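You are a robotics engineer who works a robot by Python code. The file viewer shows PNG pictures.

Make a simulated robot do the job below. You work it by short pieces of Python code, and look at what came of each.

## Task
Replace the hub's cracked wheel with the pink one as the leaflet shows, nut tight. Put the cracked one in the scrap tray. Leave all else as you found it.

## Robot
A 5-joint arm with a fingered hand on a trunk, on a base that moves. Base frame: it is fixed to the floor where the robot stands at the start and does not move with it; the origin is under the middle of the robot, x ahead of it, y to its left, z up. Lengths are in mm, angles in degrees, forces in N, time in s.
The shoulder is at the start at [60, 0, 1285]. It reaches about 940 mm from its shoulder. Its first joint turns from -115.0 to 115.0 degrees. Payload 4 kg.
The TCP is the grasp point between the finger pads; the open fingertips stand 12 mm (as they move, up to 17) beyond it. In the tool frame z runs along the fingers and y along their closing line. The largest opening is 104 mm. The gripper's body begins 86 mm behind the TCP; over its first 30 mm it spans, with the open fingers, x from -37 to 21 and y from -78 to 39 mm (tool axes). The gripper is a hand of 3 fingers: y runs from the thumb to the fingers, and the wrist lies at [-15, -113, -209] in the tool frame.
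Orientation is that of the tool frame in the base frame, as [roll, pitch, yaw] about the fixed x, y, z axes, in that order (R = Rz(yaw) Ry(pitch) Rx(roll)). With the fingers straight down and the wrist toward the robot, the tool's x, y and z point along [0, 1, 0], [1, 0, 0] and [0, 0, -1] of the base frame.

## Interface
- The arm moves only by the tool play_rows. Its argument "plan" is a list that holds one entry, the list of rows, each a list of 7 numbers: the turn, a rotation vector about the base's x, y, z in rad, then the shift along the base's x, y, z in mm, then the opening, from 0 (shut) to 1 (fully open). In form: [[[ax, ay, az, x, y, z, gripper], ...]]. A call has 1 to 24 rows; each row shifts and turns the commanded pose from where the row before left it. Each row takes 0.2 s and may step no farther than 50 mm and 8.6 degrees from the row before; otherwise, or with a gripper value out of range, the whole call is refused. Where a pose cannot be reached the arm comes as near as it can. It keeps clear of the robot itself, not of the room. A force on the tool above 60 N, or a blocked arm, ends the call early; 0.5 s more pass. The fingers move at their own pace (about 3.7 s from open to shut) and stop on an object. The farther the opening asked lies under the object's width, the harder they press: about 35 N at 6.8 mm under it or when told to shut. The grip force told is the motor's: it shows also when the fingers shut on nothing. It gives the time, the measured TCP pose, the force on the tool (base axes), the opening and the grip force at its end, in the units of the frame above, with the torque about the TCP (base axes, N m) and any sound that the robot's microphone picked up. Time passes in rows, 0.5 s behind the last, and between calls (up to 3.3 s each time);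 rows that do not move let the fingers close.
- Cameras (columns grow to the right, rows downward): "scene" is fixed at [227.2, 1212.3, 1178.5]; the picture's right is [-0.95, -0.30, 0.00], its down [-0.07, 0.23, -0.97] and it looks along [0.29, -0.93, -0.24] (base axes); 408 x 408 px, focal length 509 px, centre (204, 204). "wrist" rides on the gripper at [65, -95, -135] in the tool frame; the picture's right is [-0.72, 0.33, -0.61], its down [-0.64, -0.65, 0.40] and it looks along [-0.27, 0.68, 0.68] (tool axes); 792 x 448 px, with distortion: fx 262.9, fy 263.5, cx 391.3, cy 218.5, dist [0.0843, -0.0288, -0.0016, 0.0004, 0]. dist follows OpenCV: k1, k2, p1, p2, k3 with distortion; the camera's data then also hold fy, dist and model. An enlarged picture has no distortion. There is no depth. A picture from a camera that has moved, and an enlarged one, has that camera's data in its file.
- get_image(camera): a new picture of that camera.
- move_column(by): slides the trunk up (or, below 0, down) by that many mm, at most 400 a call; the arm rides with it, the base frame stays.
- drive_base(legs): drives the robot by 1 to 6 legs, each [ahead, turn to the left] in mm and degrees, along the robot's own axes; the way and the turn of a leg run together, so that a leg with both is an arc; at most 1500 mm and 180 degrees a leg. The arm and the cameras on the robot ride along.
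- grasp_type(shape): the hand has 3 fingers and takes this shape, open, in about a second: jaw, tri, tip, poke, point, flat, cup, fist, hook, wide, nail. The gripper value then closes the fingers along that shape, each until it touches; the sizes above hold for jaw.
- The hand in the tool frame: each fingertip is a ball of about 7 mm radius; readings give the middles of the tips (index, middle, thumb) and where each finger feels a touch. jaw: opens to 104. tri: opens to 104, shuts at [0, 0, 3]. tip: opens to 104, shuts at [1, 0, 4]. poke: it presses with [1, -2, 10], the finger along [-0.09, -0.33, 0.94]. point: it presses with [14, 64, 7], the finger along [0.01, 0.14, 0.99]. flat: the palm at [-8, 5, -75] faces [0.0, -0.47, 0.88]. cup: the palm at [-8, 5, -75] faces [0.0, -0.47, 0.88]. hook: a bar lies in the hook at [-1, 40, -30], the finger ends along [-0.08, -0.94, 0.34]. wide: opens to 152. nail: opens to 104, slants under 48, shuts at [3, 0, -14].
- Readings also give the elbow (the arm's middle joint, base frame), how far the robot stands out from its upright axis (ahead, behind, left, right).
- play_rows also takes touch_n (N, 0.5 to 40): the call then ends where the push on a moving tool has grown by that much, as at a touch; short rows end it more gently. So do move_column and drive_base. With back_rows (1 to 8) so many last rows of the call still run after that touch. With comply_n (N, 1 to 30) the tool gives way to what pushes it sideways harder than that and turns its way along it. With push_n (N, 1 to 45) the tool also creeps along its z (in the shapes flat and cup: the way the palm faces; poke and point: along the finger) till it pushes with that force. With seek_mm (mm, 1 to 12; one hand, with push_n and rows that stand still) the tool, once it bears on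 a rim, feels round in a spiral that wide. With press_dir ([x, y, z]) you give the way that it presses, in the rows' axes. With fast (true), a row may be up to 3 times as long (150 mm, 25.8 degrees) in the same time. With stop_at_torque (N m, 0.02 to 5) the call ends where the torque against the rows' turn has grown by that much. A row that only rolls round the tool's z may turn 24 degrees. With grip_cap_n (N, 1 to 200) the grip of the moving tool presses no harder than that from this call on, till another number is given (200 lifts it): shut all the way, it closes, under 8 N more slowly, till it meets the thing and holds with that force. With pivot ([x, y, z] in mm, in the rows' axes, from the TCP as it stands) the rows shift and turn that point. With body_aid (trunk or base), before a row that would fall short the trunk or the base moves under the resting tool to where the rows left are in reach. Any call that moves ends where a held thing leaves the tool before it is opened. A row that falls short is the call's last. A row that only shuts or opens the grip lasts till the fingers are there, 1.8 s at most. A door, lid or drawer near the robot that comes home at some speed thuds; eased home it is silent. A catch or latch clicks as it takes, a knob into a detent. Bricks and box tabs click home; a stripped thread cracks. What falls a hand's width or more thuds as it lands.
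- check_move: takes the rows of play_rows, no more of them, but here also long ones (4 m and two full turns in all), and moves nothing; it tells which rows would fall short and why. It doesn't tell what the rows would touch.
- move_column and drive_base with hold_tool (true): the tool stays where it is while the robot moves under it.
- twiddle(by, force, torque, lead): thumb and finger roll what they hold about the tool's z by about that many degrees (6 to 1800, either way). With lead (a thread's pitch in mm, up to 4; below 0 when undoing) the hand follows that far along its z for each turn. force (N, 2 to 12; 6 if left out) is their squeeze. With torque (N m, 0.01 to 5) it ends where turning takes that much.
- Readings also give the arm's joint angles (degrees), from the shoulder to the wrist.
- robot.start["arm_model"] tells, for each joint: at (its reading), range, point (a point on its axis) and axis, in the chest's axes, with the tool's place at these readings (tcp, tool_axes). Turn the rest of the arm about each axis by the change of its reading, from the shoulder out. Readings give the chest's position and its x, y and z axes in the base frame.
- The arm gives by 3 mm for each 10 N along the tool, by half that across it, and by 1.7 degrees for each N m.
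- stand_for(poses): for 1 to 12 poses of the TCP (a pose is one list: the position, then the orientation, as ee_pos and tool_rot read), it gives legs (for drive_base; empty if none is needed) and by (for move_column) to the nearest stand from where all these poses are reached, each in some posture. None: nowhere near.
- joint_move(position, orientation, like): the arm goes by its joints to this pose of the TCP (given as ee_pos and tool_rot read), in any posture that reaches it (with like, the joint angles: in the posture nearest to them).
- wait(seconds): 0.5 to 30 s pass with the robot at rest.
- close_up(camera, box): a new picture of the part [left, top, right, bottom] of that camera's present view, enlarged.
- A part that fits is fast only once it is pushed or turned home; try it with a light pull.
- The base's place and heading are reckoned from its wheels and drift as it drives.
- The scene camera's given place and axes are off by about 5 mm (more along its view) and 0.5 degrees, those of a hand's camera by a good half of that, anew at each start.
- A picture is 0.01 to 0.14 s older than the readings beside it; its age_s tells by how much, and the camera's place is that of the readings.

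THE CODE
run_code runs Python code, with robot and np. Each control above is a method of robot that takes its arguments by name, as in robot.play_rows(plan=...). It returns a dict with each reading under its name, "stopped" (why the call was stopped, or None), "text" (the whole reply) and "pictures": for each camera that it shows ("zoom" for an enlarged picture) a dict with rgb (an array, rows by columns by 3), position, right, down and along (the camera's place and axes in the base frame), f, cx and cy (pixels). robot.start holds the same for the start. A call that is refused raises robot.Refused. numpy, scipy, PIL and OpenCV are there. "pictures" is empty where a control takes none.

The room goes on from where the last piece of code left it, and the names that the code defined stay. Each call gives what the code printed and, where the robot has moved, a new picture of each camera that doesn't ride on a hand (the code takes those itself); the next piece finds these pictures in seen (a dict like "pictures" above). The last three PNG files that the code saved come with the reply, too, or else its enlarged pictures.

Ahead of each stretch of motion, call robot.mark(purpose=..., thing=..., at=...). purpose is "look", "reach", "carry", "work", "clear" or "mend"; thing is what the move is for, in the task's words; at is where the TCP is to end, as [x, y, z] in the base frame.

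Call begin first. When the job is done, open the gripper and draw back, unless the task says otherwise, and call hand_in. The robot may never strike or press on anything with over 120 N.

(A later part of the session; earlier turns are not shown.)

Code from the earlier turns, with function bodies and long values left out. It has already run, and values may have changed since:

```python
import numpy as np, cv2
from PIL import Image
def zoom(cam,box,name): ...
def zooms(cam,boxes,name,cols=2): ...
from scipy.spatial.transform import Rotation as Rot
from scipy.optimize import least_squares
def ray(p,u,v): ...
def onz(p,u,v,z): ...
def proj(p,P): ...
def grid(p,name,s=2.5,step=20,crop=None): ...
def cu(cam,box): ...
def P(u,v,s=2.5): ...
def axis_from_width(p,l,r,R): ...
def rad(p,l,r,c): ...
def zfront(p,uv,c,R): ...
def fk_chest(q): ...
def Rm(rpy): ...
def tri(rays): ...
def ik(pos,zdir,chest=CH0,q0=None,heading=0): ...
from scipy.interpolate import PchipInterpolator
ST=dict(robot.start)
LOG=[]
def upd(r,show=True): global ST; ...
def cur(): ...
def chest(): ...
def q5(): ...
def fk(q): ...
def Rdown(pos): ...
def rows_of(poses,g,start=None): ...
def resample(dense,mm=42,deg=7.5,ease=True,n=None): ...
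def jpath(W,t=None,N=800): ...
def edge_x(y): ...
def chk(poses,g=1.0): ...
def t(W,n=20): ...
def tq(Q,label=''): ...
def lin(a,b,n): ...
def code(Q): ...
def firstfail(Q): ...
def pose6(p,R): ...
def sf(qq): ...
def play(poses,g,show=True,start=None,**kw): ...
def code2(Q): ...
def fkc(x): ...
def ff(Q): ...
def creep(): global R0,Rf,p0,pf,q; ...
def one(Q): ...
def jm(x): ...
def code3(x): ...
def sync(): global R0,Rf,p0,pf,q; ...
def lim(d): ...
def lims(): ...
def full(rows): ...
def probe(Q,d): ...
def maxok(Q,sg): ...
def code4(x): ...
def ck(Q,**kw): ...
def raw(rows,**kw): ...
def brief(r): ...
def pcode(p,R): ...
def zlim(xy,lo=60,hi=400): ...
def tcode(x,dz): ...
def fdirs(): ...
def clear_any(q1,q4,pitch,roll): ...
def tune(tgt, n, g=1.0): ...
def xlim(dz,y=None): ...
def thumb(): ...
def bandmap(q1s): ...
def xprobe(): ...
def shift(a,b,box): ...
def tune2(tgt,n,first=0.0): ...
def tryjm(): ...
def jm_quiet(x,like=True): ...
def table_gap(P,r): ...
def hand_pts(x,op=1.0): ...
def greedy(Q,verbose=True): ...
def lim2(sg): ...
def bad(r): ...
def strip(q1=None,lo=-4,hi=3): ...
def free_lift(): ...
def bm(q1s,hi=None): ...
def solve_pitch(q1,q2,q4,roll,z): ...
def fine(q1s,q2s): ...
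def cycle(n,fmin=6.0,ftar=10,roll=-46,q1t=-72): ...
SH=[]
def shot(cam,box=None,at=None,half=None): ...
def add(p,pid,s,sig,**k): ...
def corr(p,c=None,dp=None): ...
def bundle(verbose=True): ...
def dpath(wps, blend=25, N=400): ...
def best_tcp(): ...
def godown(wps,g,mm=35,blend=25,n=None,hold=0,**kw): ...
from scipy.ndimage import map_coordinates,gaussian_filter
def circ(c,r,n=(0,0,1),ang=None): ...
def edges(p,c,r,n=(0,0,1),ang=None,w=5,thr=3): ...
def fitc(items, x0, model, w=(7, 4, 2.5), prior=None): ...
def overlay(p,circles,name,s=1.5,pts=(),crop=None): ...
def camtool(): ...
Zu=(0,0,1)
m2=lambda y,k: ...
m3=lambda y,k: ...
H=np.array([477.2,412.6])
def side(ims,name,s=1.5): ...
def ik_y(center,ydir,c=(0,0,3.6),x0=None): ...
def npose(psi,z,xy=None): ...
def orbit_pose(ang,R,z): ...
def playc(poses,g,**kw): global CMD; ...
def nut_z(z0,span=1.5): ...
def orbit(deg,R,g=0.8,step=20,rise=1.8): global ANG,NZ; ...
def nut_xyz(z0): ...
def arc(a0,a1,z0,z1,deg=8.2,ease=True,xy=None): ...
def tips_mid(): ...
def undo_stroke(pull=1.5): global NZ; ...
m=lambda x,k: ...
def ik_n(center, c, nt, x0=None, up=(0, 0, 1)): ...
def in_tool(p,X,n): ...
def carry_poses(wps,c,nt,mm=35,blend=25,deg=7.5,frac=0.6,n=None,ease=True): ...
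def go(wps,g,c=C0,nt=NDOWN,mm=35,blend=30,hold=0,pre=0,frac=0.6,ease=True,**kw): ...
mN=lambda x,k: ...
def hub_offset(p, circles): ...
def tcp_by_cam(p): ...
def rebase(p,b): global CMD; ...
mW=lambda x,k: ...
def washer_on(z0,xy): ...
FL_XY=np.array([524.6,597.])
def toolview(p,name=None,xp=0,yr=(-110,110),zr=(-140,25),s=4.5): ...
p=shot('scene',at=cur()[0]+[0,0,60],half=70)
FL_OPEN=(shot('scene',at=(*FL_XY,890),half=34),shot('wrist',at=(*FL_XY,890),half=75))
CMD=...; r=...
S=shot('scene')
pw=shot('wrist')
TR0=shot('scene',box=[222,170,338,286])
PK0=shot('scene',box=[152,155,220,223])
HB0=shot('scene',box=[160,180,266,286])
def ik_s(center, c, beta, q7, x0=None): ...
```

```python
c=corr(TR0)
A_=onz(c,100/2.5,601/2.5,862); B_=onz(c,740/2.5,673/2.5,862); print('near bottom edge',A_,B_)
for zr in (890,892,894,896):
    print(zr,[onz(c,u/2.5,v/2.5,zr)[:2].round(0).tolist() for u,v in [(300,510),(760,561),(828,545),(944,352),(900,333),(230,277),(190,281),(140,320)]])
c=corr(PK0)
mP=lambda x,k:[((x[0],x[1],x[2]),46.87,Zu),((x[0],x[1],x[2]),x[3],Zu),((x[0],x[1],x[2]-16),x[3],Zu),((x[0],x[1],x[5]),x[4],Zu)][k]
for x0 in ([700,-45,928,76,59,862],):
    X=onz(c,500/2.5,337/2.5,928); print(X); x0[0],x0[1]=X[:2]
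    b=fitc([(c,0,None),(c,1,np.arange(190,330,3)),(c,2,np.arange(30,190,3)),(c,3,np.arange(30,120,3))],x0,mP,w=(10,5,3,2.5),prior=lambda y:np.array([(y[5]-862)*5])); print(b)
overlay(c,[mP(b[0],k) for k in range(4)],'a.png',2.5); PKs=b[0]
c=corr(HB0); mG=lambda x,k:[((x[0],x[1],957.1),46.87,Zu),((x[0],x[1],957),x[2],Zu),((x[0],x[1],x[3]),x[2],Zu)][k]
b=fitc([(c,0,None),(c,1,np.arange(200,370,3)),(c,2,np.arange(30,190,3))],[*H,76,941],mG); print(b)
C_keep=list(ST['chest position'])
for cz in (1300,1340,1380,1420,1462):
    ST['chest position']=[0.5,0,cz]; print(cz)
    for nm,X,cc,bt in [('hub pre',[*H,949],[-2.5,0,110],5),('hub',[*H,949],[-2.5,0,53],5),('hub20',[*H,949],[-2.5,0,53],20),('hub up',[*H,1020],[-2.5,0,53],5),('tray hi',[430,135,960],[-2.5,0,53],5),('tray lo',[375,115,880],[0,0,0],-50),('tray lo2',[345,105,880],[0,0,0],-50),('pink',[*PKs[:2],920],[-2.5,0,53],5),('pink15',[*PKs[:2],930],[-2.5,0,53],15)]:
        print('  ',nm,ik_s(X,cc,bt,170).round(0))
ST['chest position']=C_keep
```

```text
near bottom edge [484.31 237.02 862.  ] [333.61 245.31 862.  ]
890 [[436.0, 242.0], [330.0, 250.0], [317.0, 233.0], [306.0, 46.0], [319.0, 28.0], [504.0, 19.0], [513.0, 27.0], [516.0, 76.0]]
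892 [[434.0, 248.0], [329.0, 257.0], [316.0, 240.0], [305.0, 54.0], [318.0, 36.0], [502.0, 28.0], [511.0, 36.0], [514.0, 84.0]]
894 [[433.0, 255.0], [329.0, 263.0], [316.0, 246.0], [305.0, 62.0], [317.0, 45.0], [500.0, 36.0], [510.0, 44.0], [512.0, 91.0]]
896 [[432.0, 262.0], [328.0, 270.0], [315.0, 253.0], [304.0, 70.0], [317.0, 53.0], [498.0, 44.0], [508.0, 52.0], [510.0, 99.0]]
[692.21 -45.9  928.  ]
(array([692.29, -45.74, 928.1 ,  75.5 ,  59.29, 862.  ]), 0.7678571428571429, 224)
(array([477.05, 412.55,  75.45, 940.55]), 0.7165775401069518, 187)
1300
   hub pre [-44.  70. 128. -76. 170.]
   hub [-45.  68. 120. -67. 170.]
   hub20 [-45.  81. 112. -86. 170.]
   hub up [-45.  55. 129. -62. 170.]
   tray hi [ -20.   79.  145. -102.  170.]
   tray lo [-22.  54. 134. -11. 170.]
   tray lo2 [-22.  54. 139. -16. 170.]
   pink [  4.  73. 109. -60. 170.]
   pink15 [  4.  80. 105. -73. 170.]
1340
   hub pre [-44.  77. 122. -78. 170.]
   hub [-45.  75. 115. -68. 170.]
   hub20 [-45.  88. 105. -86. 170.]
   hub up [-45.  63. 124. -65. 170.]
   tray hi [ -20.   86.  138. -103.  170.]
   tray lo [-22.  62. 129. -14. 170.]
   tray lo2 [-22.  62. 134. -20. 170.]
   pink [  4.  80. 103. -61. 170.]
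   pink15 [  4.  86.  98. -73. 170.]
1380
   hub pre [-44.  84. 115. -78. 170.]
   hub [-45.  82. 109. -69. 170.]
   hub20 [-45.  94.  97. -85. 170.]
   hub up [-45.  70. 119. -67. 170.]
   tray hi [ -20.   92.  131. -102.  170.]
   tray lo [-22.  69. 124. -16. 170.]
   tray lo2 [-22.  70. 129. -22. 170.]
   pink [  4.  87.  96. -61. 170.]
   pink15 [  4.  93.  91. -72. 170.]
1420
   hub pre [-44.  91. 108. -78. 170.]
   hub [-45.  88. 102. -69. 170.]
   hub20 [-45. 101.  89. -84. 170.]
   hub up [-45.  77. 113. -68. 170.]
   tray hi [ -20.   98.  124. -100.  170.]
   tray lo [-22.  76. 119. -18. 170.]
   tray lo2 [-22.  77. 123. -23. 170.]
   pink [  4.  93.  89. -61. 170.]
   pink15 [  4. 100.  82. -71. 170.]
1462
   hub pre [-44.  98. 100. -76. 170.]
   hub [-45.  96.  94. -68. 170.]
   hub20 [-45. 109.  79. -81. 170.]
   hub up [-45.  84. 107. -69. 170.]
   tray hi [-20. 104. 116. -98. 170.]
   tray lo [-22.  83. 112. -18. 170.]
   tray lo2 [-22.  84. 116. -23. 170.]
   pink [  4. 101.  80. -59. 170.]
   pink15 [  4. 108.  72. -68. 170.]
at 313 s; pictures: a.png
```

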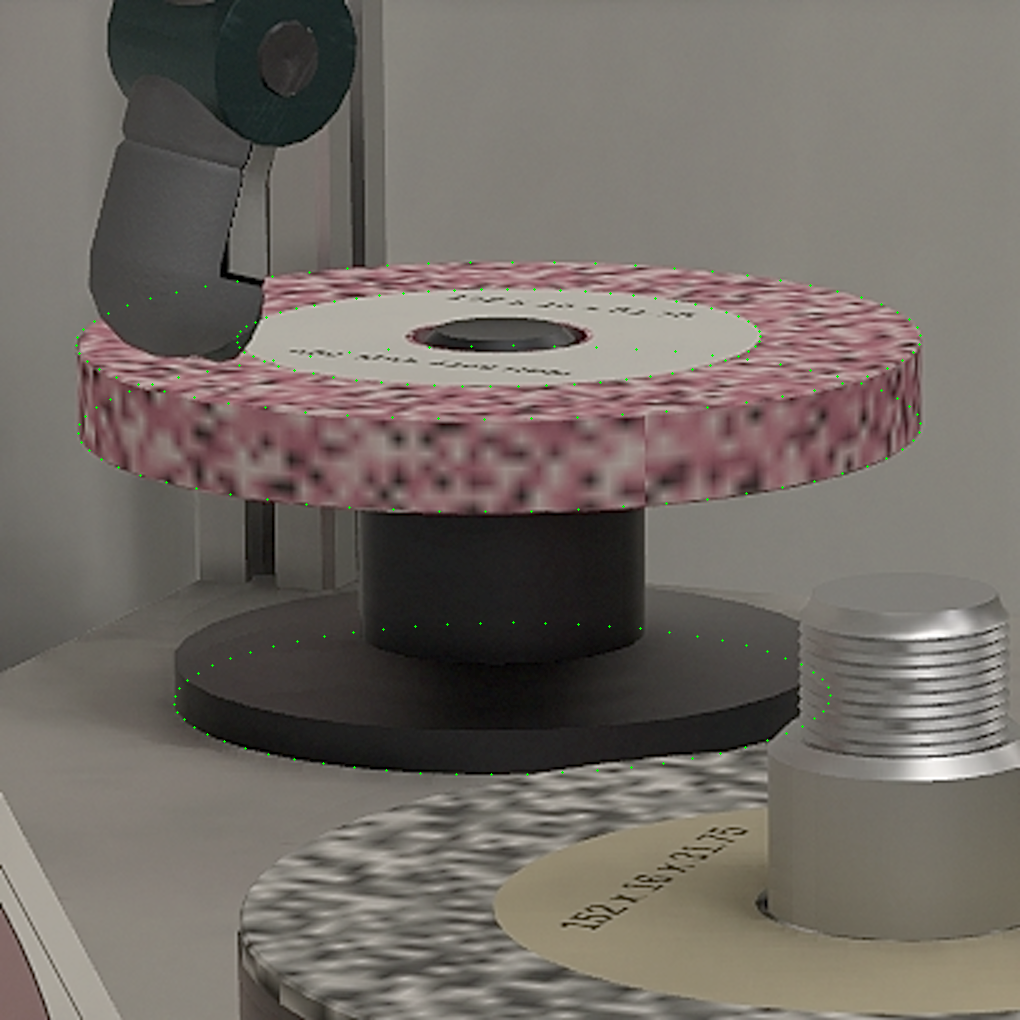

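```python
CJ=np.array([-1,0,3.5]); Q7=170.5
def ik_w(center,r,beta,x0=None,q7=None,lat=0):
    # pinch centre level with the wheel's centre, r short of it; tool z raised by beta
    q7=Q7 if q7 is None else q7
    def f(x):
        p,R=fk(np.r_[x,q7]); h=R[:,2]*[1,1,0]; h/=np.linalg.norm(h)
        return np.r_[p+R@CJ+r*h+lat*np.cross(Zu,h)-center,5*(np.degrees(np.arcsin(R[2,2]))-beta)]
    d=np.array(center)-chest()
    s=least_squares(f,[-np.degrees(np.arctan2(d[1],d[0]-60)),80,110,-70] if x0 is None else x0[:4]); assert np.linalg.norm(s.fun)<0.5,s.fun
    return np.r_[s.x,q7]
def ik_p(pos,pitch,q7,x0):
    def f(x): return fk([x[0],x[1],x[2],pitch-x[1]-x[2],q7])[0]-pos
    s=least_squares(f,x0[:3]); assert np.linalg.norm(s.fun)<0.5,(pos,s.fun); x=s.x
    return np.array([x[0],x[1],x[2],pitch-x[1]-x[2],q7])
def swing(qa,qb,via=(),blend=60,N=240,t0=0,t1=1):
    pts=dpath([fk(qa)[0]]+list(via)+[fk(qb)[0]],blend,N=N); x=np.array(qa); Q=[]
    for i,X in enumerate(pts):
        w=np.clip((i/(len(pts)-1)-t0)/(t1-t0),0,1); x=ik_p(X,(1-w)*sum(qa[1:4])+w*sum(qb[1:4]),(1-w)*qa[4]+w*qb[4],x); Q.append(x)
    return np.array(Q)
qb=ik_w([*H,949+110],112,8); print(qb,fk(qb)[0])
Q=swing(q5(),qb,via=[[465,470,1095]],blend=100); print(Q[::24].round(0))
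P=resample([fk(x) for x in Q],mm=40,deg=7.7); print(len(P)); 
rw=np.array(rows_of(P,0.4,CMD)); print(np.degrees(np.linalg.norm(rw[:,:3],axis=1)).round(1),np.linalg.norm(rw[:,3:6],axis=1).round(0))
print(chk(P,0.4))
```

```text
[-44.4   80.35 120.86 -82.62 170.5 ] [ 403.97  323.29 1058.66]
[[-51.  84.  46.  12.  -0.]
 [-50.  76.  64.  -0.  17.]
 [-48.  70.  77. -11.  34.]
 [-47.  67.  88. -21.  51.]
 [-46.  65.  97. -30.  68.]
 [-46.  65. 105. -40.  86.]
 [-45.  67. 110. -49. 103.]
 [-45.  69. 114. -58. 120.]
 [-44.  73. 117. -67. 137.]
 [-44.  77. 119. -75. 154.]]
25
[4.6 7.6 6.9 7.6 7.6 7.6 7.5 7.5 7.5 7.5 7.4 7.4 7.4 7.4 7.3 7.3 8.  7.3 7.2 8.  7.2 7.2 7.9 5.1 2.9] [ 8. 13. 12. 13. 13. 13. 13. 13. 13. 13. 13. 13. 13. 13. 13. 13. 14. 13. 13. 14. 13. 13. 14.  9.  5.]
every row is in reach
fingertips at the last pose, as now bent (base frame): [[417.0, 330.0, 1026.0], [370.0, 295.0, 1056.0], [400.0, 330.0, 1097.0]]
at 313 s; pictures: scene
```

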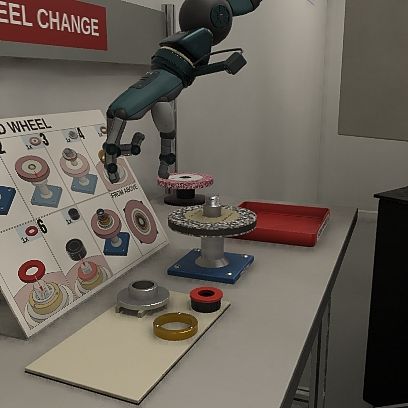

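```python
Q=swing(q5(),qb,via=[[465,470,1105]],blend=100,N=900)
P=resample([fk(x) for x in Q],mm=40,deg=7.7,n=24)
rw=np.array(rows_of(P,0.4,CMD)); print(np.degrees(np.linalg.norm(rw[:,:3],axis=1)).round(1))
qg=ik_w([*H,949+110],50,8)
robot.mark(purpose='reach',thing='cracked wheel',at=(fk(qg)[0]-[0,0,110]).round().tolist())
r=upd(robot.grasp_type(shape='jaw'),False); brief(r)
r=playc(P,0.36); brief(r); print(ST['fingertips'],chest(),CMD[0])
S=shot('scene'); pw=shot('wrist'); side([pw],'b.png',1.5)
p=shot('scene',at=cur()[0]-cur()[1][:,2]*50,half=60); toolview(p,'a.png')
```

```text
[4.4 7.7 7.7 7.9 7.9 7.6 7.8 7.8 7.8 7.9 7.7 7.9 7.7 7.8 7.8 7.9 7.7 7.7 7.9 7.7 7.9 7.9 5.8 3.1]
t 313.5 q [-51.   83.7  45.8  12.3  -0.2] tcp [523.7, 598.5, 1059.5] [178.7, 0.0, 141.2] F [0.0, -0.2, 0.2] open 96.6 []
t 318.9 q [-44.3  80.4 120.7 -82.7 170.1] tcp [404.5, 322.8, 1058.7] [-81.8, -8.6, -41.0] F [0.3, 0.9, 0.6] open 38.3 []
[[5.9, 24.7, 3.9], [-10.4, 26.2, 3.8], [-0.5, -25.8, 2.6]] [   0.4   -0.3 1462.4] [ 403.97  323.29 1058.66]
at 319 s; pictures: scene, b.png, a.png
```

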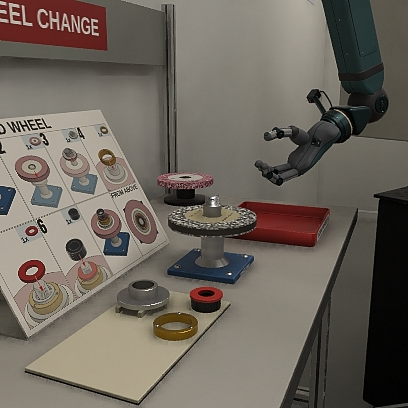

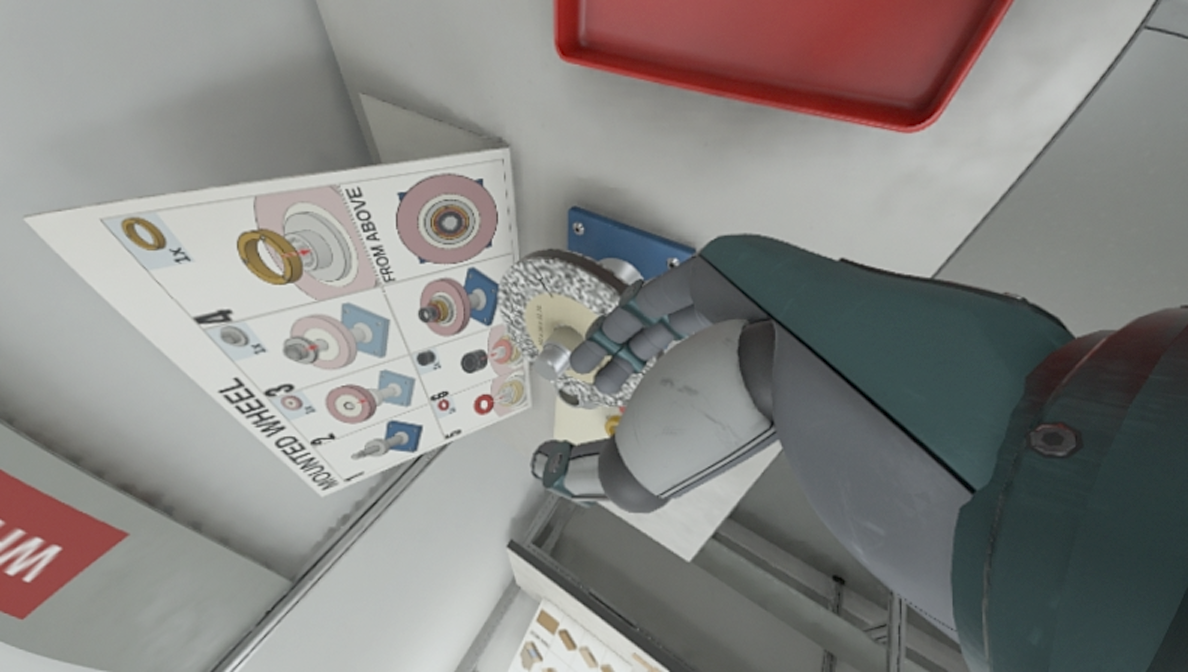

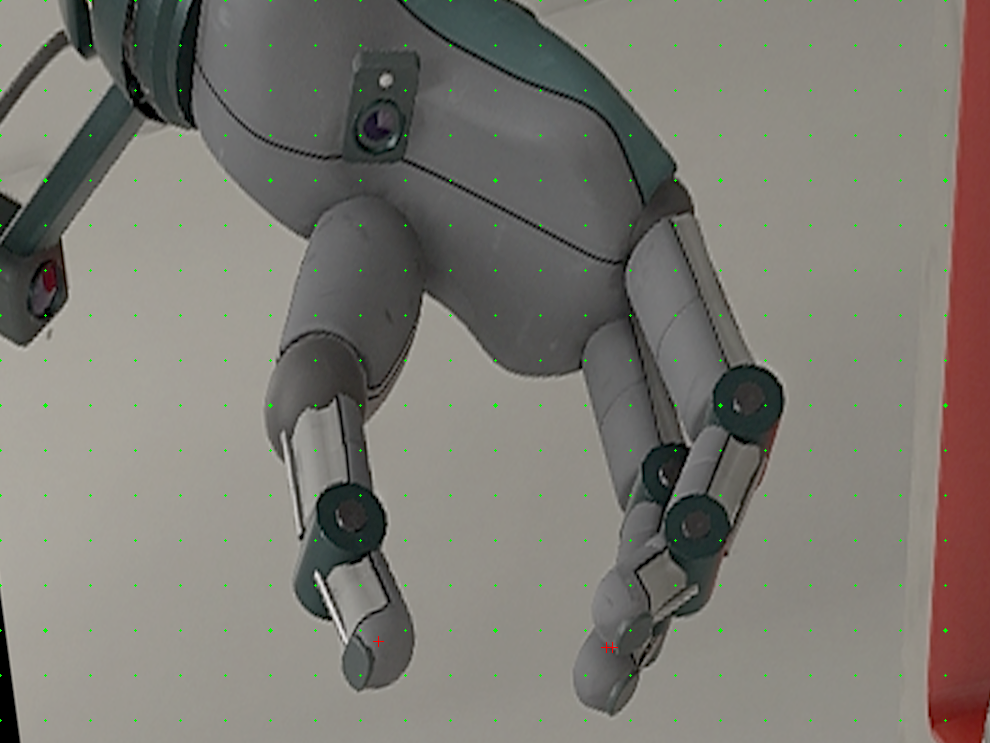

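```python
PW_T1=pw; HAND38=p
c=corr(p); 
def tool_pt(p,y,z,x):
    c=corr(p); o=p['R'].T@(c['position']-p['tcp']); d=np.array([0,y,z])-o; return o+d*(x-o[0])/d[0]
for nm,u,v,x in [('mPIP',750,400,-21),('mDIP',697,525,-20),('mtip',620,602,-10.4),('itip',603,680,5.9),('iPIP',672,474,-3),('tIP',352,517,-11),('ttip',378,650,-.5)]: print(nm,tool_pt(p,u/4.5-110,v/4.5-140,x).round(1))
z0=chest()[2]
r=upd(robot.move_column(by=-110),False); brief(r); print(chest()); CMD=(CMD[0]+[0,0,chest()[2]-z0],CMD[1]); print(CMD[0])
pw=shot('wrist',at=(*H,965),half=110); b,cs=hub_offset(pw,[(957.1,46.87),(993.74,10.48)]); print(b,tcp_by_cam(pw)); overlay(corr(pw),cs,'b.png',1.5)
ps=shot('scene',at=(430,360,935),half=75); side([ps],'a.png',2.5)
```

```text
mPIP [-21.   50.5 -31.6]
mDIP [-20.   39.4  -5.6]
mtip [-10.4  25.2   2.7]
itip [ 5.9 25.5  6.2]
iPIP [ -3.   38.5 -32. ]
tIP [-11.  -33.6 -15.3]
ttip [ -0.5 -26.1   4.9]
t 320.8 q [-44.3  80.6 120.6 -82.7 170.1] tcp [405.2, 324.5, 948.5] [-81.8, -8.6, -41.0] F [0.2, -0.9, 0.0] open 38.3 []
[  -0.4   -1.9 1352.2]
[403.97 323.29 948.46]
(array([474.69, 412.81,  -2.39]), 0.7908163265306123, 196) [403.09 324.3  947.36]
at 321 s; pictures: scene, b.png, a.png
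```

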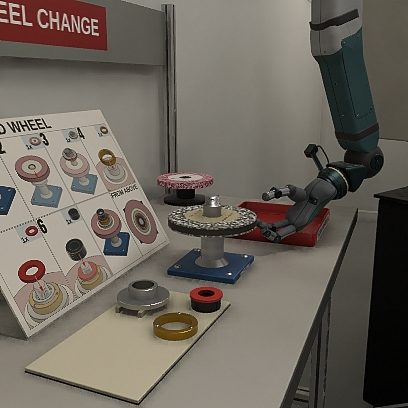

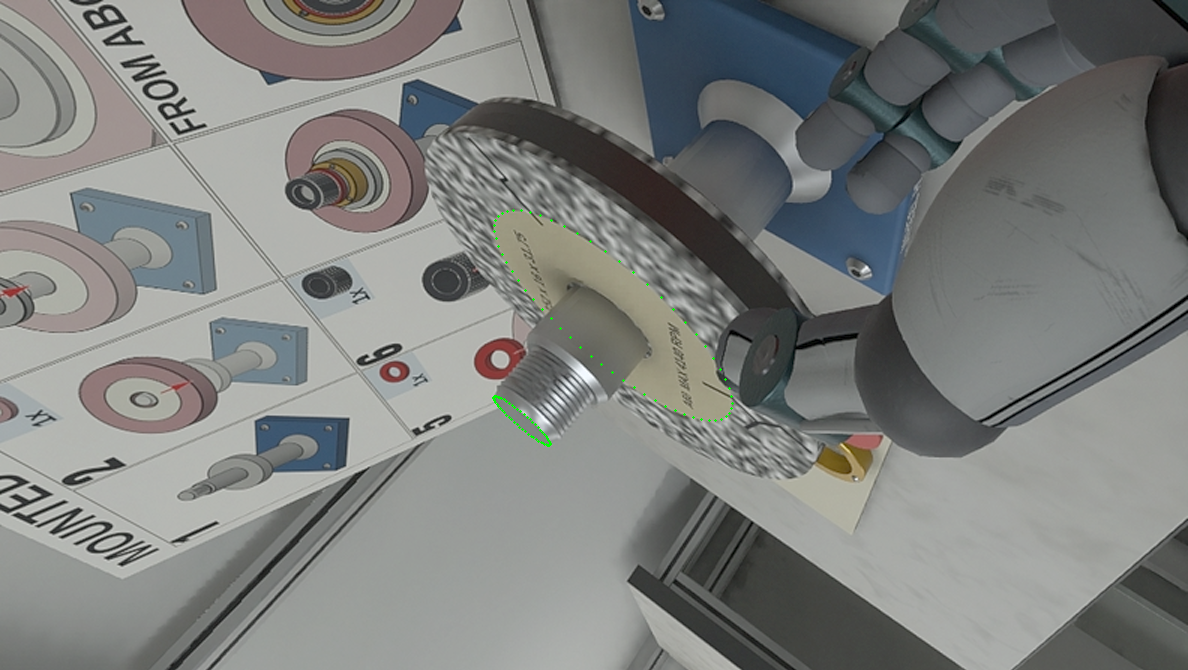

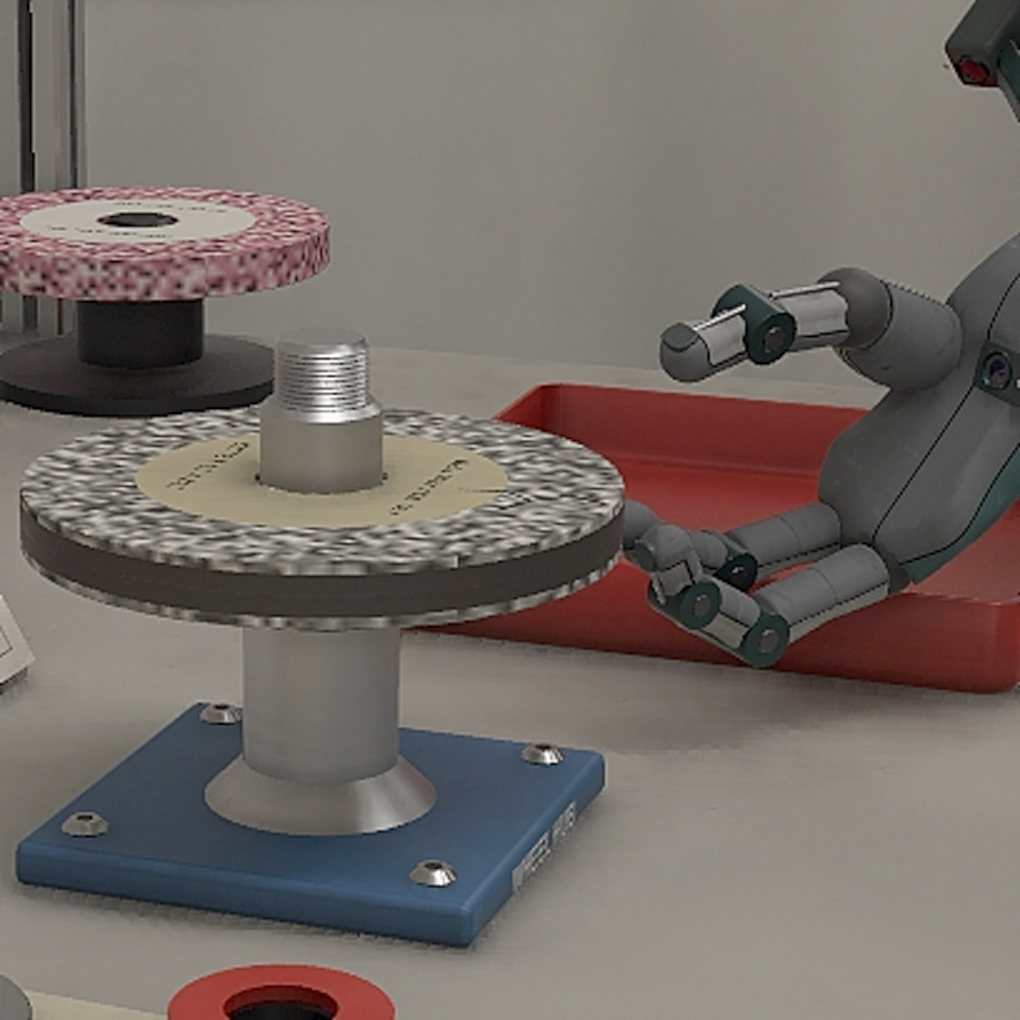

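```python
rebase(pw,b)
def wpath(keys,mm=30,deg=7.5,ease=True,N=40,n=None):
    # keys: (centre xyz, r, beta)
    K=np.array([np.r_[k[0],k[1],k[2]] for k in keys],float); f=PchipInterpolator(np.arange(len(K)),K); x=q5(); D=[]
    for t in np.linspace(0,len(K)-1,N*len(K)):
        k=f(t); x=ik_w(k[:3],k[3],k[4],x); D.append(fk(x))
    return resample(blend_in(D),mm=mm,deg=deg,ease=ease,n=n)
def blend_in(D):
    dp=CMD[0]-D[0][0]; dr=Rot.from_matrix(CMD[1]@D[0][1].T).as_rotvec(); n=len(D)-1
    return [(p+dp*(1-i/n),Rot.from_rotvec(dr*(1-i/n)).as_matrix()@R) for i,(p,R) in enumerate(D)]
HW=np.array([*H,949.0])
r=playc(wpath([(HW,111,8),(HW,56,8)],mm=20),0.28); brief(r)
if not bad(r):
    r=playc(wpath([(HW,56,8),(HW,47.5,8)],mm=4,ease=False),0.28,touch_n=3); brief(r); print(r.get('touch'),ST['fingertips'])
pw=shot('wrist',at=(*H,960),half=130); b,cs=hub_offset(pw,[(957.1,46.87),(993.74,10.48)]); print(b,tcp_by_cam(pw),CMD[0]); overlay(corr(pw),cs,'b.png',1.5)
ps=shot('scene',at=(450,390,940),half=65); side([ps],'a.png',2.5)
```

```text
rebase by [1.63 0.8  1.29]
t 322.0 q [-44.9  79.1 113.1 -74.1 170.4] tcp [438.2, 366.0, 947.5] [-81.6, -8.4, -40.5] F [0.4, 0.5, 0.3] open 28.8 []
t 322.9 q [-44.9  79.1 111.9 -72.7 170.4] tcp [446.1, 371.7, 947.5] [-81.6, -8.4, -40.6] F [-1.1, 0.1, -0.7] open 28.8 []
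None [[6.1, 21.5, 4.0], [-10.5, 22.6, 3.3], [-0.5, -22.2, 2.9]]
(array([475.25, 412.65,   0.12]), 0.8125, 192) [443.97 371.22 948.15] [445.77 372.44 948.66]
at 323 s; pictures: scene, b.png, a.png
```

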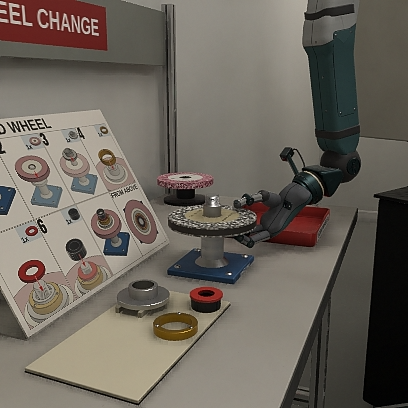

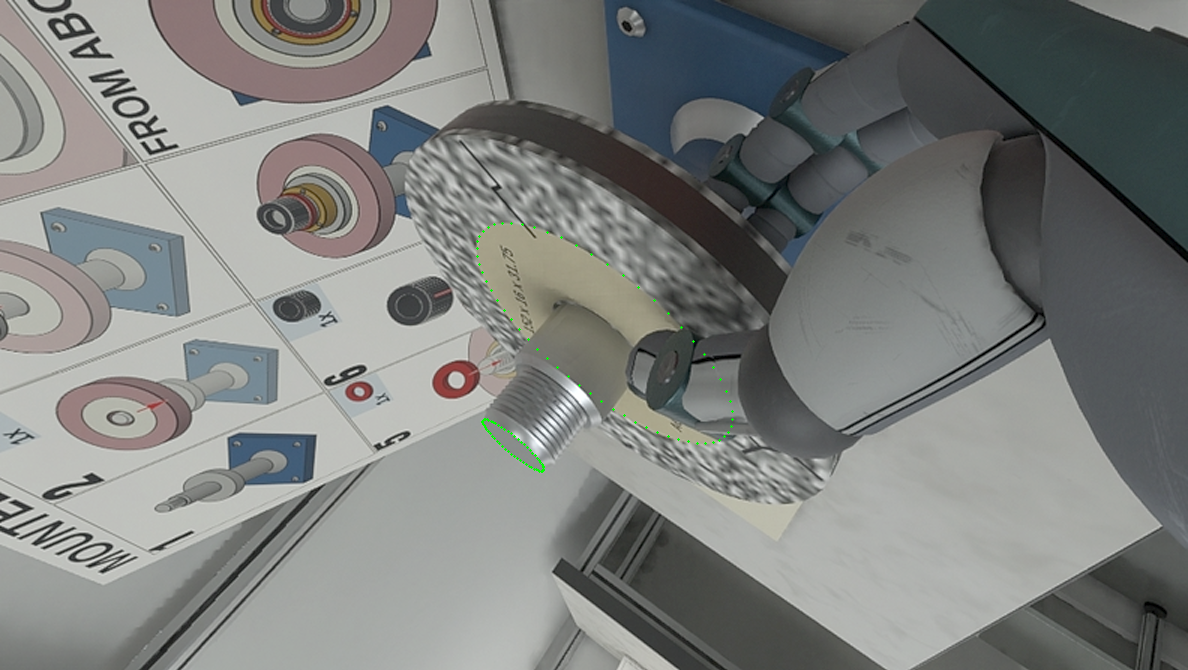

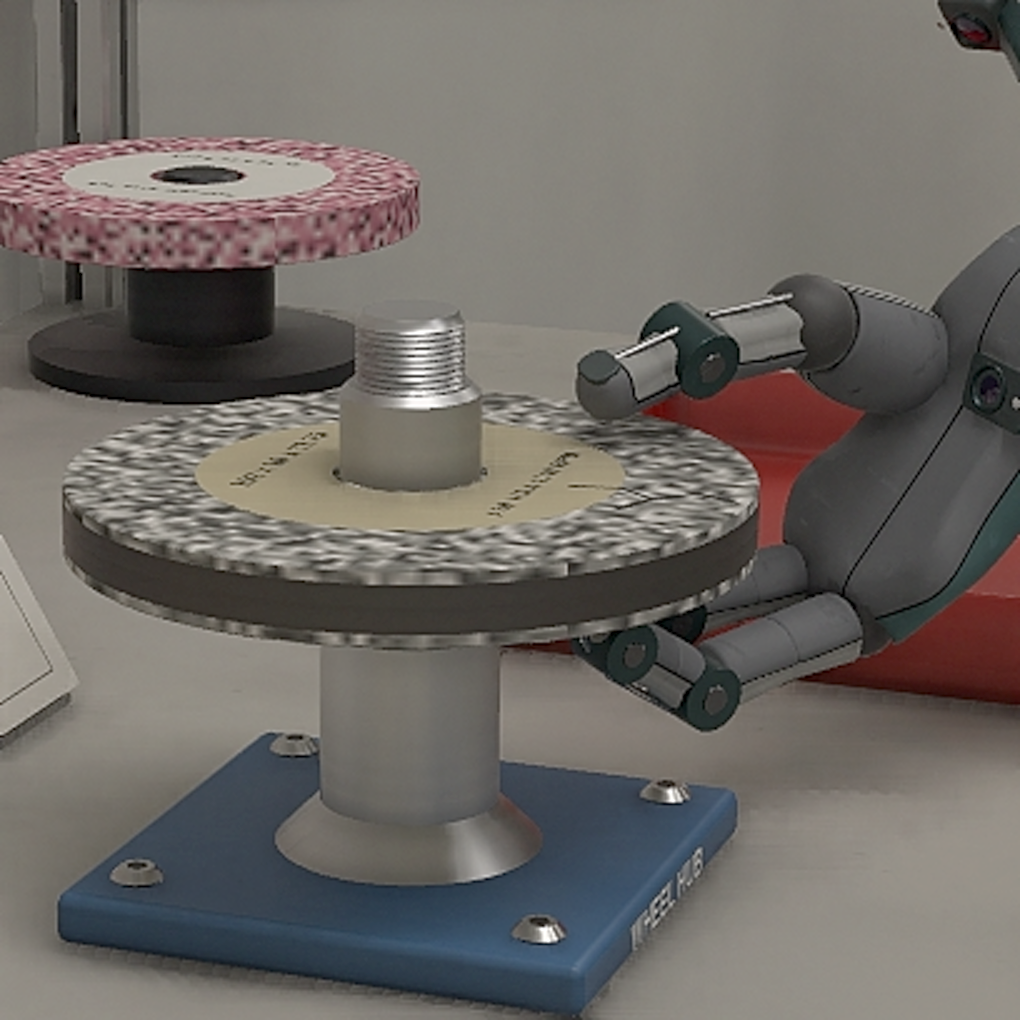

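```python
def wrench():
    p,R=cur(); h=R[:,2]*[1,1,0]; h/=np.linalg.norm(h); l=np.cross(Zu,h); B=np.stack([h,l,Zu])
    F=np.array(ST['ft_force']); M=np.array(ST['ft_torque'])
    return B@F,B@M,B
def rep(r):
    F,M,B=wrench(); mf=r.get('mean force')
    print('t',ST['time'],'q',q5(),'tcp',ST['ee_pos'],'beta %.1f'%np.degrees(np.arcsin(cur()[1][2,2])),'| F(h,l,z)',F.round(1),'mean',None if mf is None else (B@np.array(mf[:3],float)).round(1),'M',M.round(2),'| open',ST['opening'],'grip',ST['finger_force'],r['stopped'])
    print('   tips',ST['fingertips'],'touch',r.get('touch'),[l for l in r['text'].split('\n') if 'sound' in l or 'reach' in l])
r=playc([CMD]*4,0.0,grip_cap_n=200); print(r['text']); rep(r)
ps=shot('scene',at=(450,390,945),half=60); pw=shot('wrist',at=(*H,960),half=130); side([ps],'a.png',2.5); side([pw],'b.png',1.5)
```

```text
time: 324.7
ee_pos: [446.1, 371.7, 948.1]
tool_rot: [-82.1, -8.6, -40.3]
ft_force: [1.1, -0.2, 1.6]
mean force: [0.0, -0.05, 0.67]
ft_torque: [-0.02, 0.08, -0.03]
opening: 13.0
finger_force: 35.1
shape: jaw
fingertips: [[6.2, 13.5, 3.2], [-12.3, 11.0, 2.3], [0.9, -13.4, 1.9]]
touch: [[5.7, 10.2, 3.9], [-11.1, 7.4, 2.3], [0.3, -9.4, 0.9]]
joint angles: [-44.9, 78.6, 0.0, 112.0, 0.0, -71.9, 170.2]
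elbow: [301.0, 239.2, 1382.5]
joints allow a turn about the tool's z of: [0.0, 0.0]
trunk travel left (down, up): [-865.0, 125.0]
robot x, y, heading: [-0.2, 1.2, -0.2]
stands out: [466.0, 286.0, 393.0, 326.0]
chest position: [-0.4, -1.8, 1352.2]
chest axes: [[1.0, -0.0001, 0.0001], [0.0001, 1.0, -0.0001], [-0.0001, 0.0001, 1.0]]
stops so far: 31
t 324.7 q [-44.9  78.6 112.  -71.9 170.2] tcp [446.1, 371.7, 948.1] beta 7.8 | F(h,l,z) [ 0.5 -1.   1.6] mean [-0.  -0.   0.7] M [ 0.05  0.07 -0.03] | open 13.0 grip 35.1 None
   tips [[6.2, 13.5, 3.2], [-12.3, 11.0, 2.3], [0.9, -13.4, 1.9]] touch [[5.7, 10.2, 3.9], [-11.1, 7.4, 2.3], [0.3, -9.4, 0.9]] []
at 325 s; pictures: scene, a.png, b.png
```

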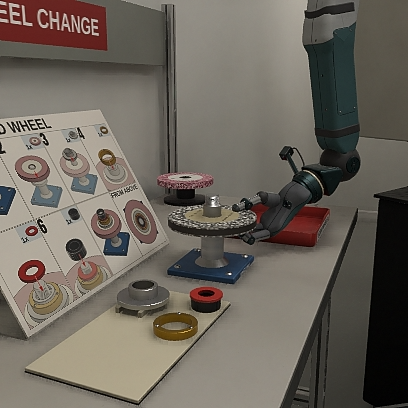

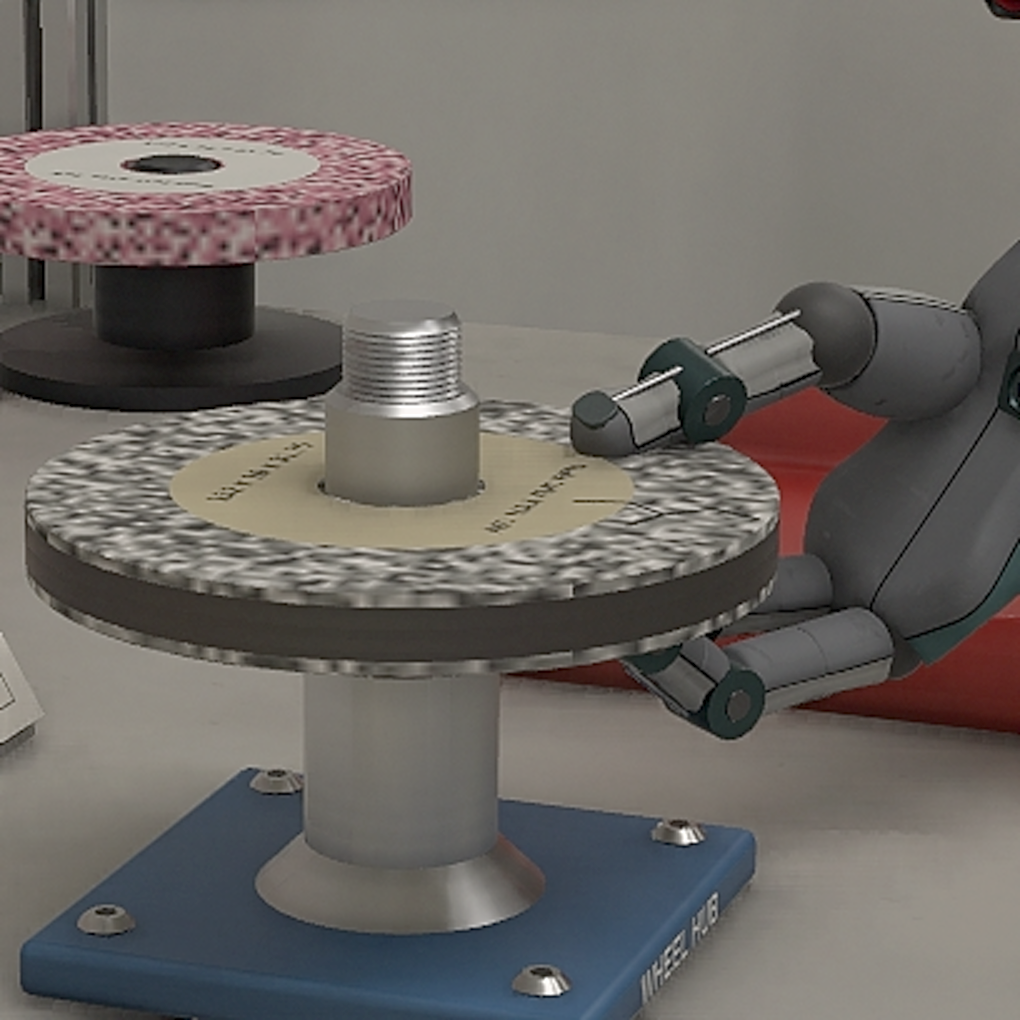

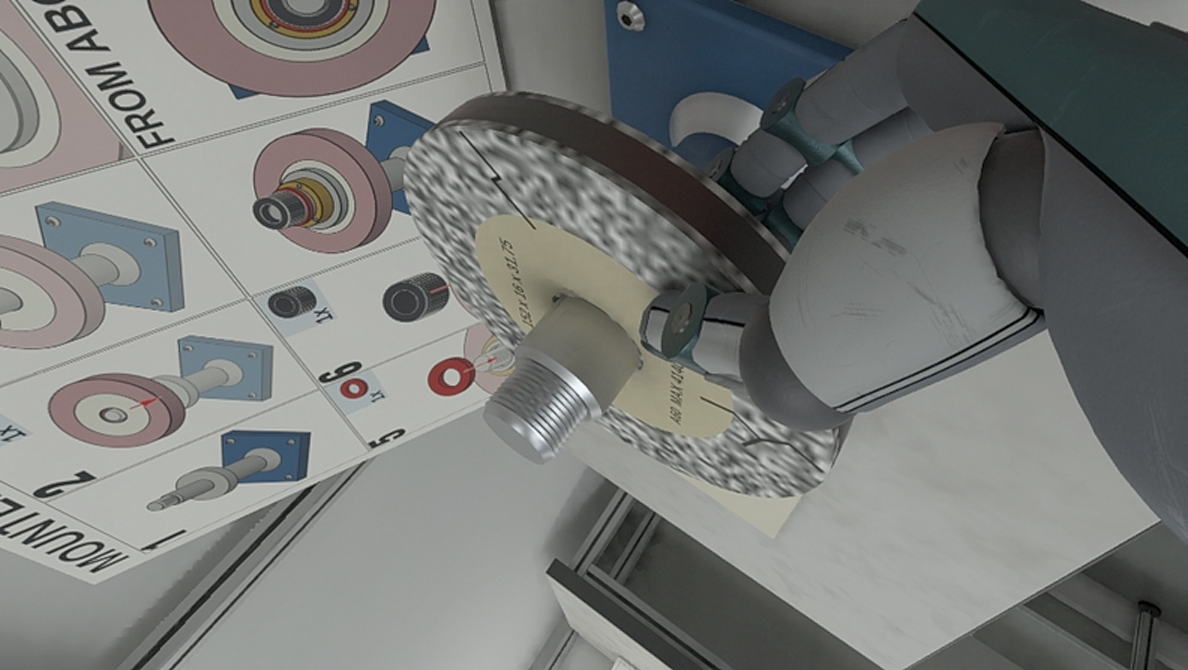

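```python
def wheel_pose(X0,n0=(0,0),both=True,half=56,name=None):
    # centre of the label on the top face and its tilt, by each camera
    m=lambda x,k:((x[0],x[1],x[2]),46.87,(x[3],x[4],1))
    ps=shot('scene',at=X0,half=half); pw_=shot('wrist',at=X0,half=130); out=[]
    for it in ([(corr(ps),0,None)],[(corr(pw_),0,None)]):
        out.append(max([fitc(it,[X0[0],X0[1],X0[2]+dz,n0[0],n0[1]],m,w=(12,6,3,2.5)) for dz in (-3,0,3)],key=lambda t:t[1]*t[2]))
    B=wrench()[2]
    for nm,b in zip(('scene','wrist'),out):
        n=B@np.r_[b[0][3:5],1]; print('  ',nm,b[0][:3].round(2),'off(h,l)',(B@(b[0][:3]-[*H,0]))[:2].round(2),'far-side-down %.2f left-down %.2f'%tuple(np.degrees(np.arctan(n[:2]))),round(b[1],2),b[2])
    overlay(corr(ps),[m(out[0][0],0)],'a.png',2.2); overlay(corr(pw_),[m(out[1][0],0)],'b.png',1.3)
    return out[0][0],out[1][0],ps,pw_
G0=wheel_pose([*H,957.1])
robot.mark(purpose='carry',thing='cracked wheel',at=[385,120,900])
r=playc(wpath([(HW,47.5,8),(HW+[0,0,6],47.5,10)],mm=2,ease=False)+[],0.0,touch_n=14); rep(r)
G1=wheel_pose([*H,961])
```

```text
scene [467.88 439.44 965.1 ] off(h,l) [14.94 24.16] far-side-down 0.89 left-down 5.79 0.49 93
   wrist [474.98 410.72 958.39] off(h,l) [-2.86  0.54] far-side-down -1.37 left-down -1.19 0.6 88
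t 325.7 q [-44.9  79.2 112.  -74.1 170.4] tcp [445.7, 372.0, 950.0] beta 9.4 | F(h,l,z) [-0.3 -0.3 -5.3] mean None M [-0.01  0.26 -0.01] | open 12.8 grip 35.3 None
   tips [[4.7, 13.1, 3.6], [-11.7, 12.1, 2.6], [0.4, -12.8, 2.2]] touch [[6.5, 10.2, 4.1], [-11.4, 8.4, 4.3], [-1.4, -8.1, 0.9]] []
   scene [468.06 448.12 969.08] off(h,l) [21.71 29.56] far-side-down 0.33 left-down 4.22 0.53 91
   wrist [473.21 406.8  961.65] off(h,l) [-7.01 -0.58] far-side-down -0.12 left-down -0.77 0.48 83
at 326 s; pictures: scene, a.png, b.png
```

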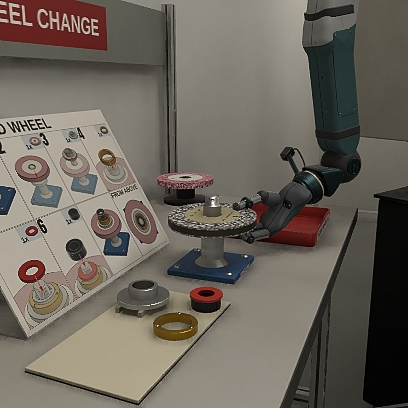

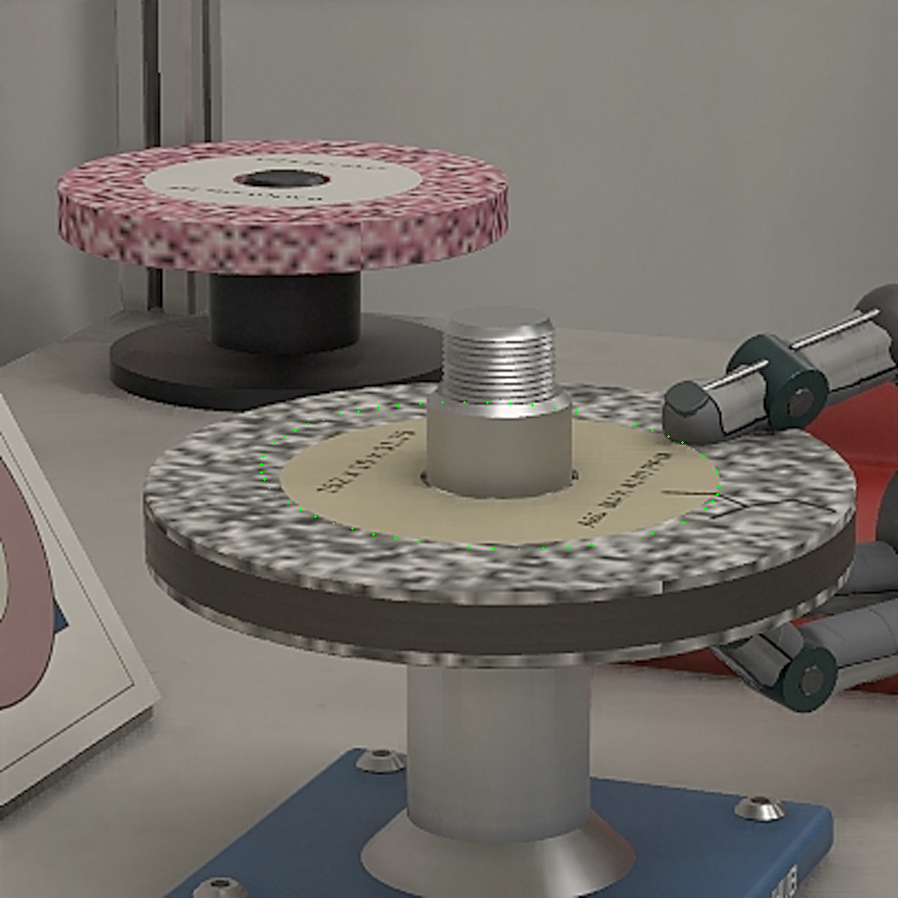

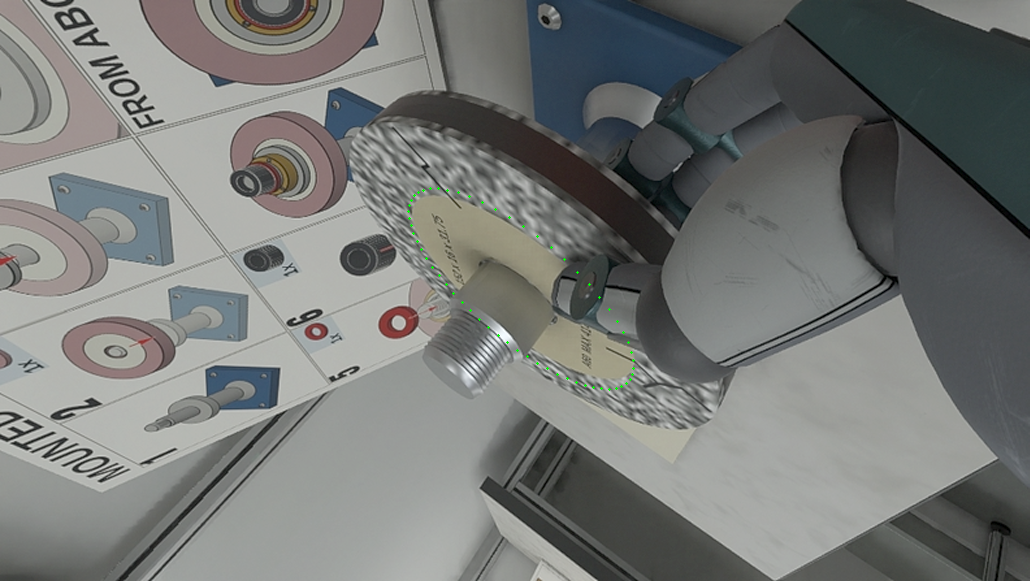

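```python
mL=lambda x,k=0:((x[0],x[1],x[2]),46.87,(x[3],x[4],1))
def label_pts(p,x,kind):
    # walk outward from inside the label till its colour ends
    im=gaussian_filter(p['rgb'].astype(float),(0.7,0.7,0)); ang=np.arange(0,360,2.); rs=np.arange(39,56,0.1); c,_,n=mL(x)
    UV=np.stack([proj(p,circ(c,r_,n,ang)) for r_ in rs],1)
    pr=np.stack([map_coordinates(im[...,k],[UV[...,1]-.5,UV[...,0]-.5],order=1,mode='nearest') for k in range(3)],-1)
    ref=np.median(pr[:,:25].reshape(-1,3),0); A=[];U=[]
    for i in range(len(ang)):
        loc=np.median(pr[i,:25],0)
        if np.abs(loc/loc.sum()-ref/ref.sum()).max()>0.012 or not 0.7<loc.sum()/ref.sum()<1.25: continue
        if kind=='grey':
            y=(pr[i,:,0]-pr[i,:,2]); out=y<0.55*(loc[0]-loc[2])+2
        else:
            out=np.linalg.norm(pr[i]-loc,axis=1)>0.11*np.linalg.norm(loc)
        j=np.argmax(out)
        if out.any() and j>22: A.append(ang[i]);U.append(UV[i,j])
    return np.array(A),np.array(U)
def fit_label(pics,x0,kind,prior=None,its=3):
    x=np.array(x0,float)
    for it in range(its):
        E=[label_pts(p,x,kind) for p in pics]; RY=[np.array([ray(p,*u) for u in e[1]]) for p,e in zip(pics,E)]
        def res(y):
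            o=[]
            for p,e,D in zip(pics,E,RY):
                if not len(D): continue
                c,r_,n=mL(y); n=np.array(n)/np.linalg.norm(n); t=((np.array(c)-p['position'])@n)/(D@n); X=p['position']+D*t[:,None]-c
                rad=X/np.linalg.norm(X,axis=1)[:,None]; u0=proj(p,c+r_*rad); tg=proj(p,c+r_*rad+0.2*np.cross(n,rad))-u0; nr=np.stack([tg[:,1],-tg[:,0]],1); nr/=np.linalg.norm(nr,axis=1)[:,None]
                o.append(((u0-e[1])*nr).sum(1))
            return np.concatenate(o+([prior(y)] if prior else []))
        s=least_squares(res,x,loss='cauchy',f_scale=1.5 if it==0 else 0.7); x=s.x
    return x,float(np.mean(np.abs(s.fun)<0.9)),len(s.fun)
def say(nm,b,ref=None):
    B=wrench()[2]; n=B@np.r_[b[0][3:5],1]; ref=H if ref is None else ref
    print('  ',nm,b[0][:3].round(2),'off(h,l)',(B@(b[0][:3]-[*ref[:2],0]))[:2].round(2),'far-down %.2f left-down %.2f'%tuple(np.degrees(np.arctan(n[:2]))),round(b[1],2),b[2])
pH=lambda y:np.array([(y[1]-H[1])*10])
say('seated',fit_label([corr(HB0)],[*H,957,0,0],'grey',pH))
for G,z in ((G0,957),(G1,959)):
    say('scene',fit_label([corr(G[2])],[*H,z,0,0],'grey',pH)); b=fit_label([corr(G[3])],[H[0]-2,H[1],z,0,0],'grey'); say('wrist',b); print('     in tool',in_tool(G[3],b[0][:3],np.r_[b[0][3:5],1]))
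```

```text
seated [477.04 412.61 957.18] off(h,l) [-0.09  0.13] far-down 0.14 left-down 0.20 1.0 155
   scene [477.1  412.61 957.19] off(h,l) [-0.06  0.08] far-down 0.06 left-down 0.16 0.96 154
   wrist [476.48 413.03 955.81] off(h,l) [-0.13  0.83] far-down 0.06 left-down 0.17 0.98 130
     in tool (array([-1.36, -1.24, 51.8 ]), array([ 0.15, -0.98,  0.14]))
   scene [476.94 412.61 958.51] off(h,l) [-0.16  0.21] far-down 1.34 left-down 1.90 0.97 155
   wrist [475.82 413.39 957.98] off(h,l) [-0.26  1.57] far-down 1.41 left-down 1.83 0.98 128
     in tool (array([-2.61,  0.77, 51.71]), array([ 0.12, -0.98,  0.19]))
at 326 s; pictures: none, as the robot has not moved
```

```python
def wheel_pose(X0,kind,n0=(0,0),half=56,ref=None,wh=130):
    ps=shot('scene',at=X0,half=half); pw_=shot('wrist',at=X0,half=wh)
    bw_=max([fit_label([corr(pw_)],[X0[0]-1,X0[1],X0[2]+dz,*n0],kind) for dz in (-2,0,2)],key=lambda t:t[1]*t[2]); say('wrist',bw_,ref)
    y0=bw_[0][1]-0.6
    bs_=fit_label([corr(ps)],bw_[0]+[.8,-.6,1,0,0],kind,lambda y:np.array([(y[1]-y0)*10])); say('scene',bs_,ref)
    it=in_tool(pw_,bw_[0][:3],np.r_[bw_[0][3:5],1]); print('     in tool',it[0].round(2),it[1].round(3),'sag %.1f'%np.degrees(np.arcsin(it[1][2])))
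    overlay(corr(ps),[mL(bs_[0])],'a.png',2.2); overlay(corr(pw_),[mL(bw_[0])],'b.png',1.3)
    return bs_[0],bw_[0],ps,pw_,it
Q7=171.6
r=playc(wpath([(HW+[0,0,6],47.5,10),(HW+[0,0,13],47.5,11.8),(HW+[0,0,22],47.5,12.5)],mm=4,ease=False),0.0,touch_n=7); rep(r)
G2=wheel_pose([*H,958.5+cur()[0][2]-950],'grey',G1[0][3:5]*0)
```

```text
STOPPED: stopped in row 4: the force on the tool changed by as much as was asked; the commanded pose now lies on the row's line, as far along as the tool got
t 326.9 q [-45.   79.5 112.  -76.1 171.2] tcp [445.3, 372.8, 956.3] beta 11.2 | F(h,l,z) [ 1.6 -0.7 -6.2] mean None M [0.18 0.3  0.01] | open 12.7 grip 34.9 stopped in row 4: the force on the tool changed by as much as was asked; the commanded pose now lies on the row's line, as far along as the tool got
   tips [[7.0, 14.0, 3.9], [-10.2, 13.1, 1.3], [1.0, -13.2, 1.7]] touch [[7.4, 9.7, 4.6], [-8.1, 8.9, 5.4], [-0.2, -8.0, 0.7]] []
   wrist [475.48 413.03 963.16] off(h,l) [-0.77  1.6 ] far-down 0.55 left-down 2.23 1.0 128
   scene [476.97 412.43 963.96] off(h,l) [-0.27  0.07] far-down 0.47 left-down 2.28 0.97 155
     in tool [-2.46  2.57 51.11] [ 0.1  -0.97  0.2 ] sag 11.7
at 327 s; pictures: scene, a.png, b.png
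```

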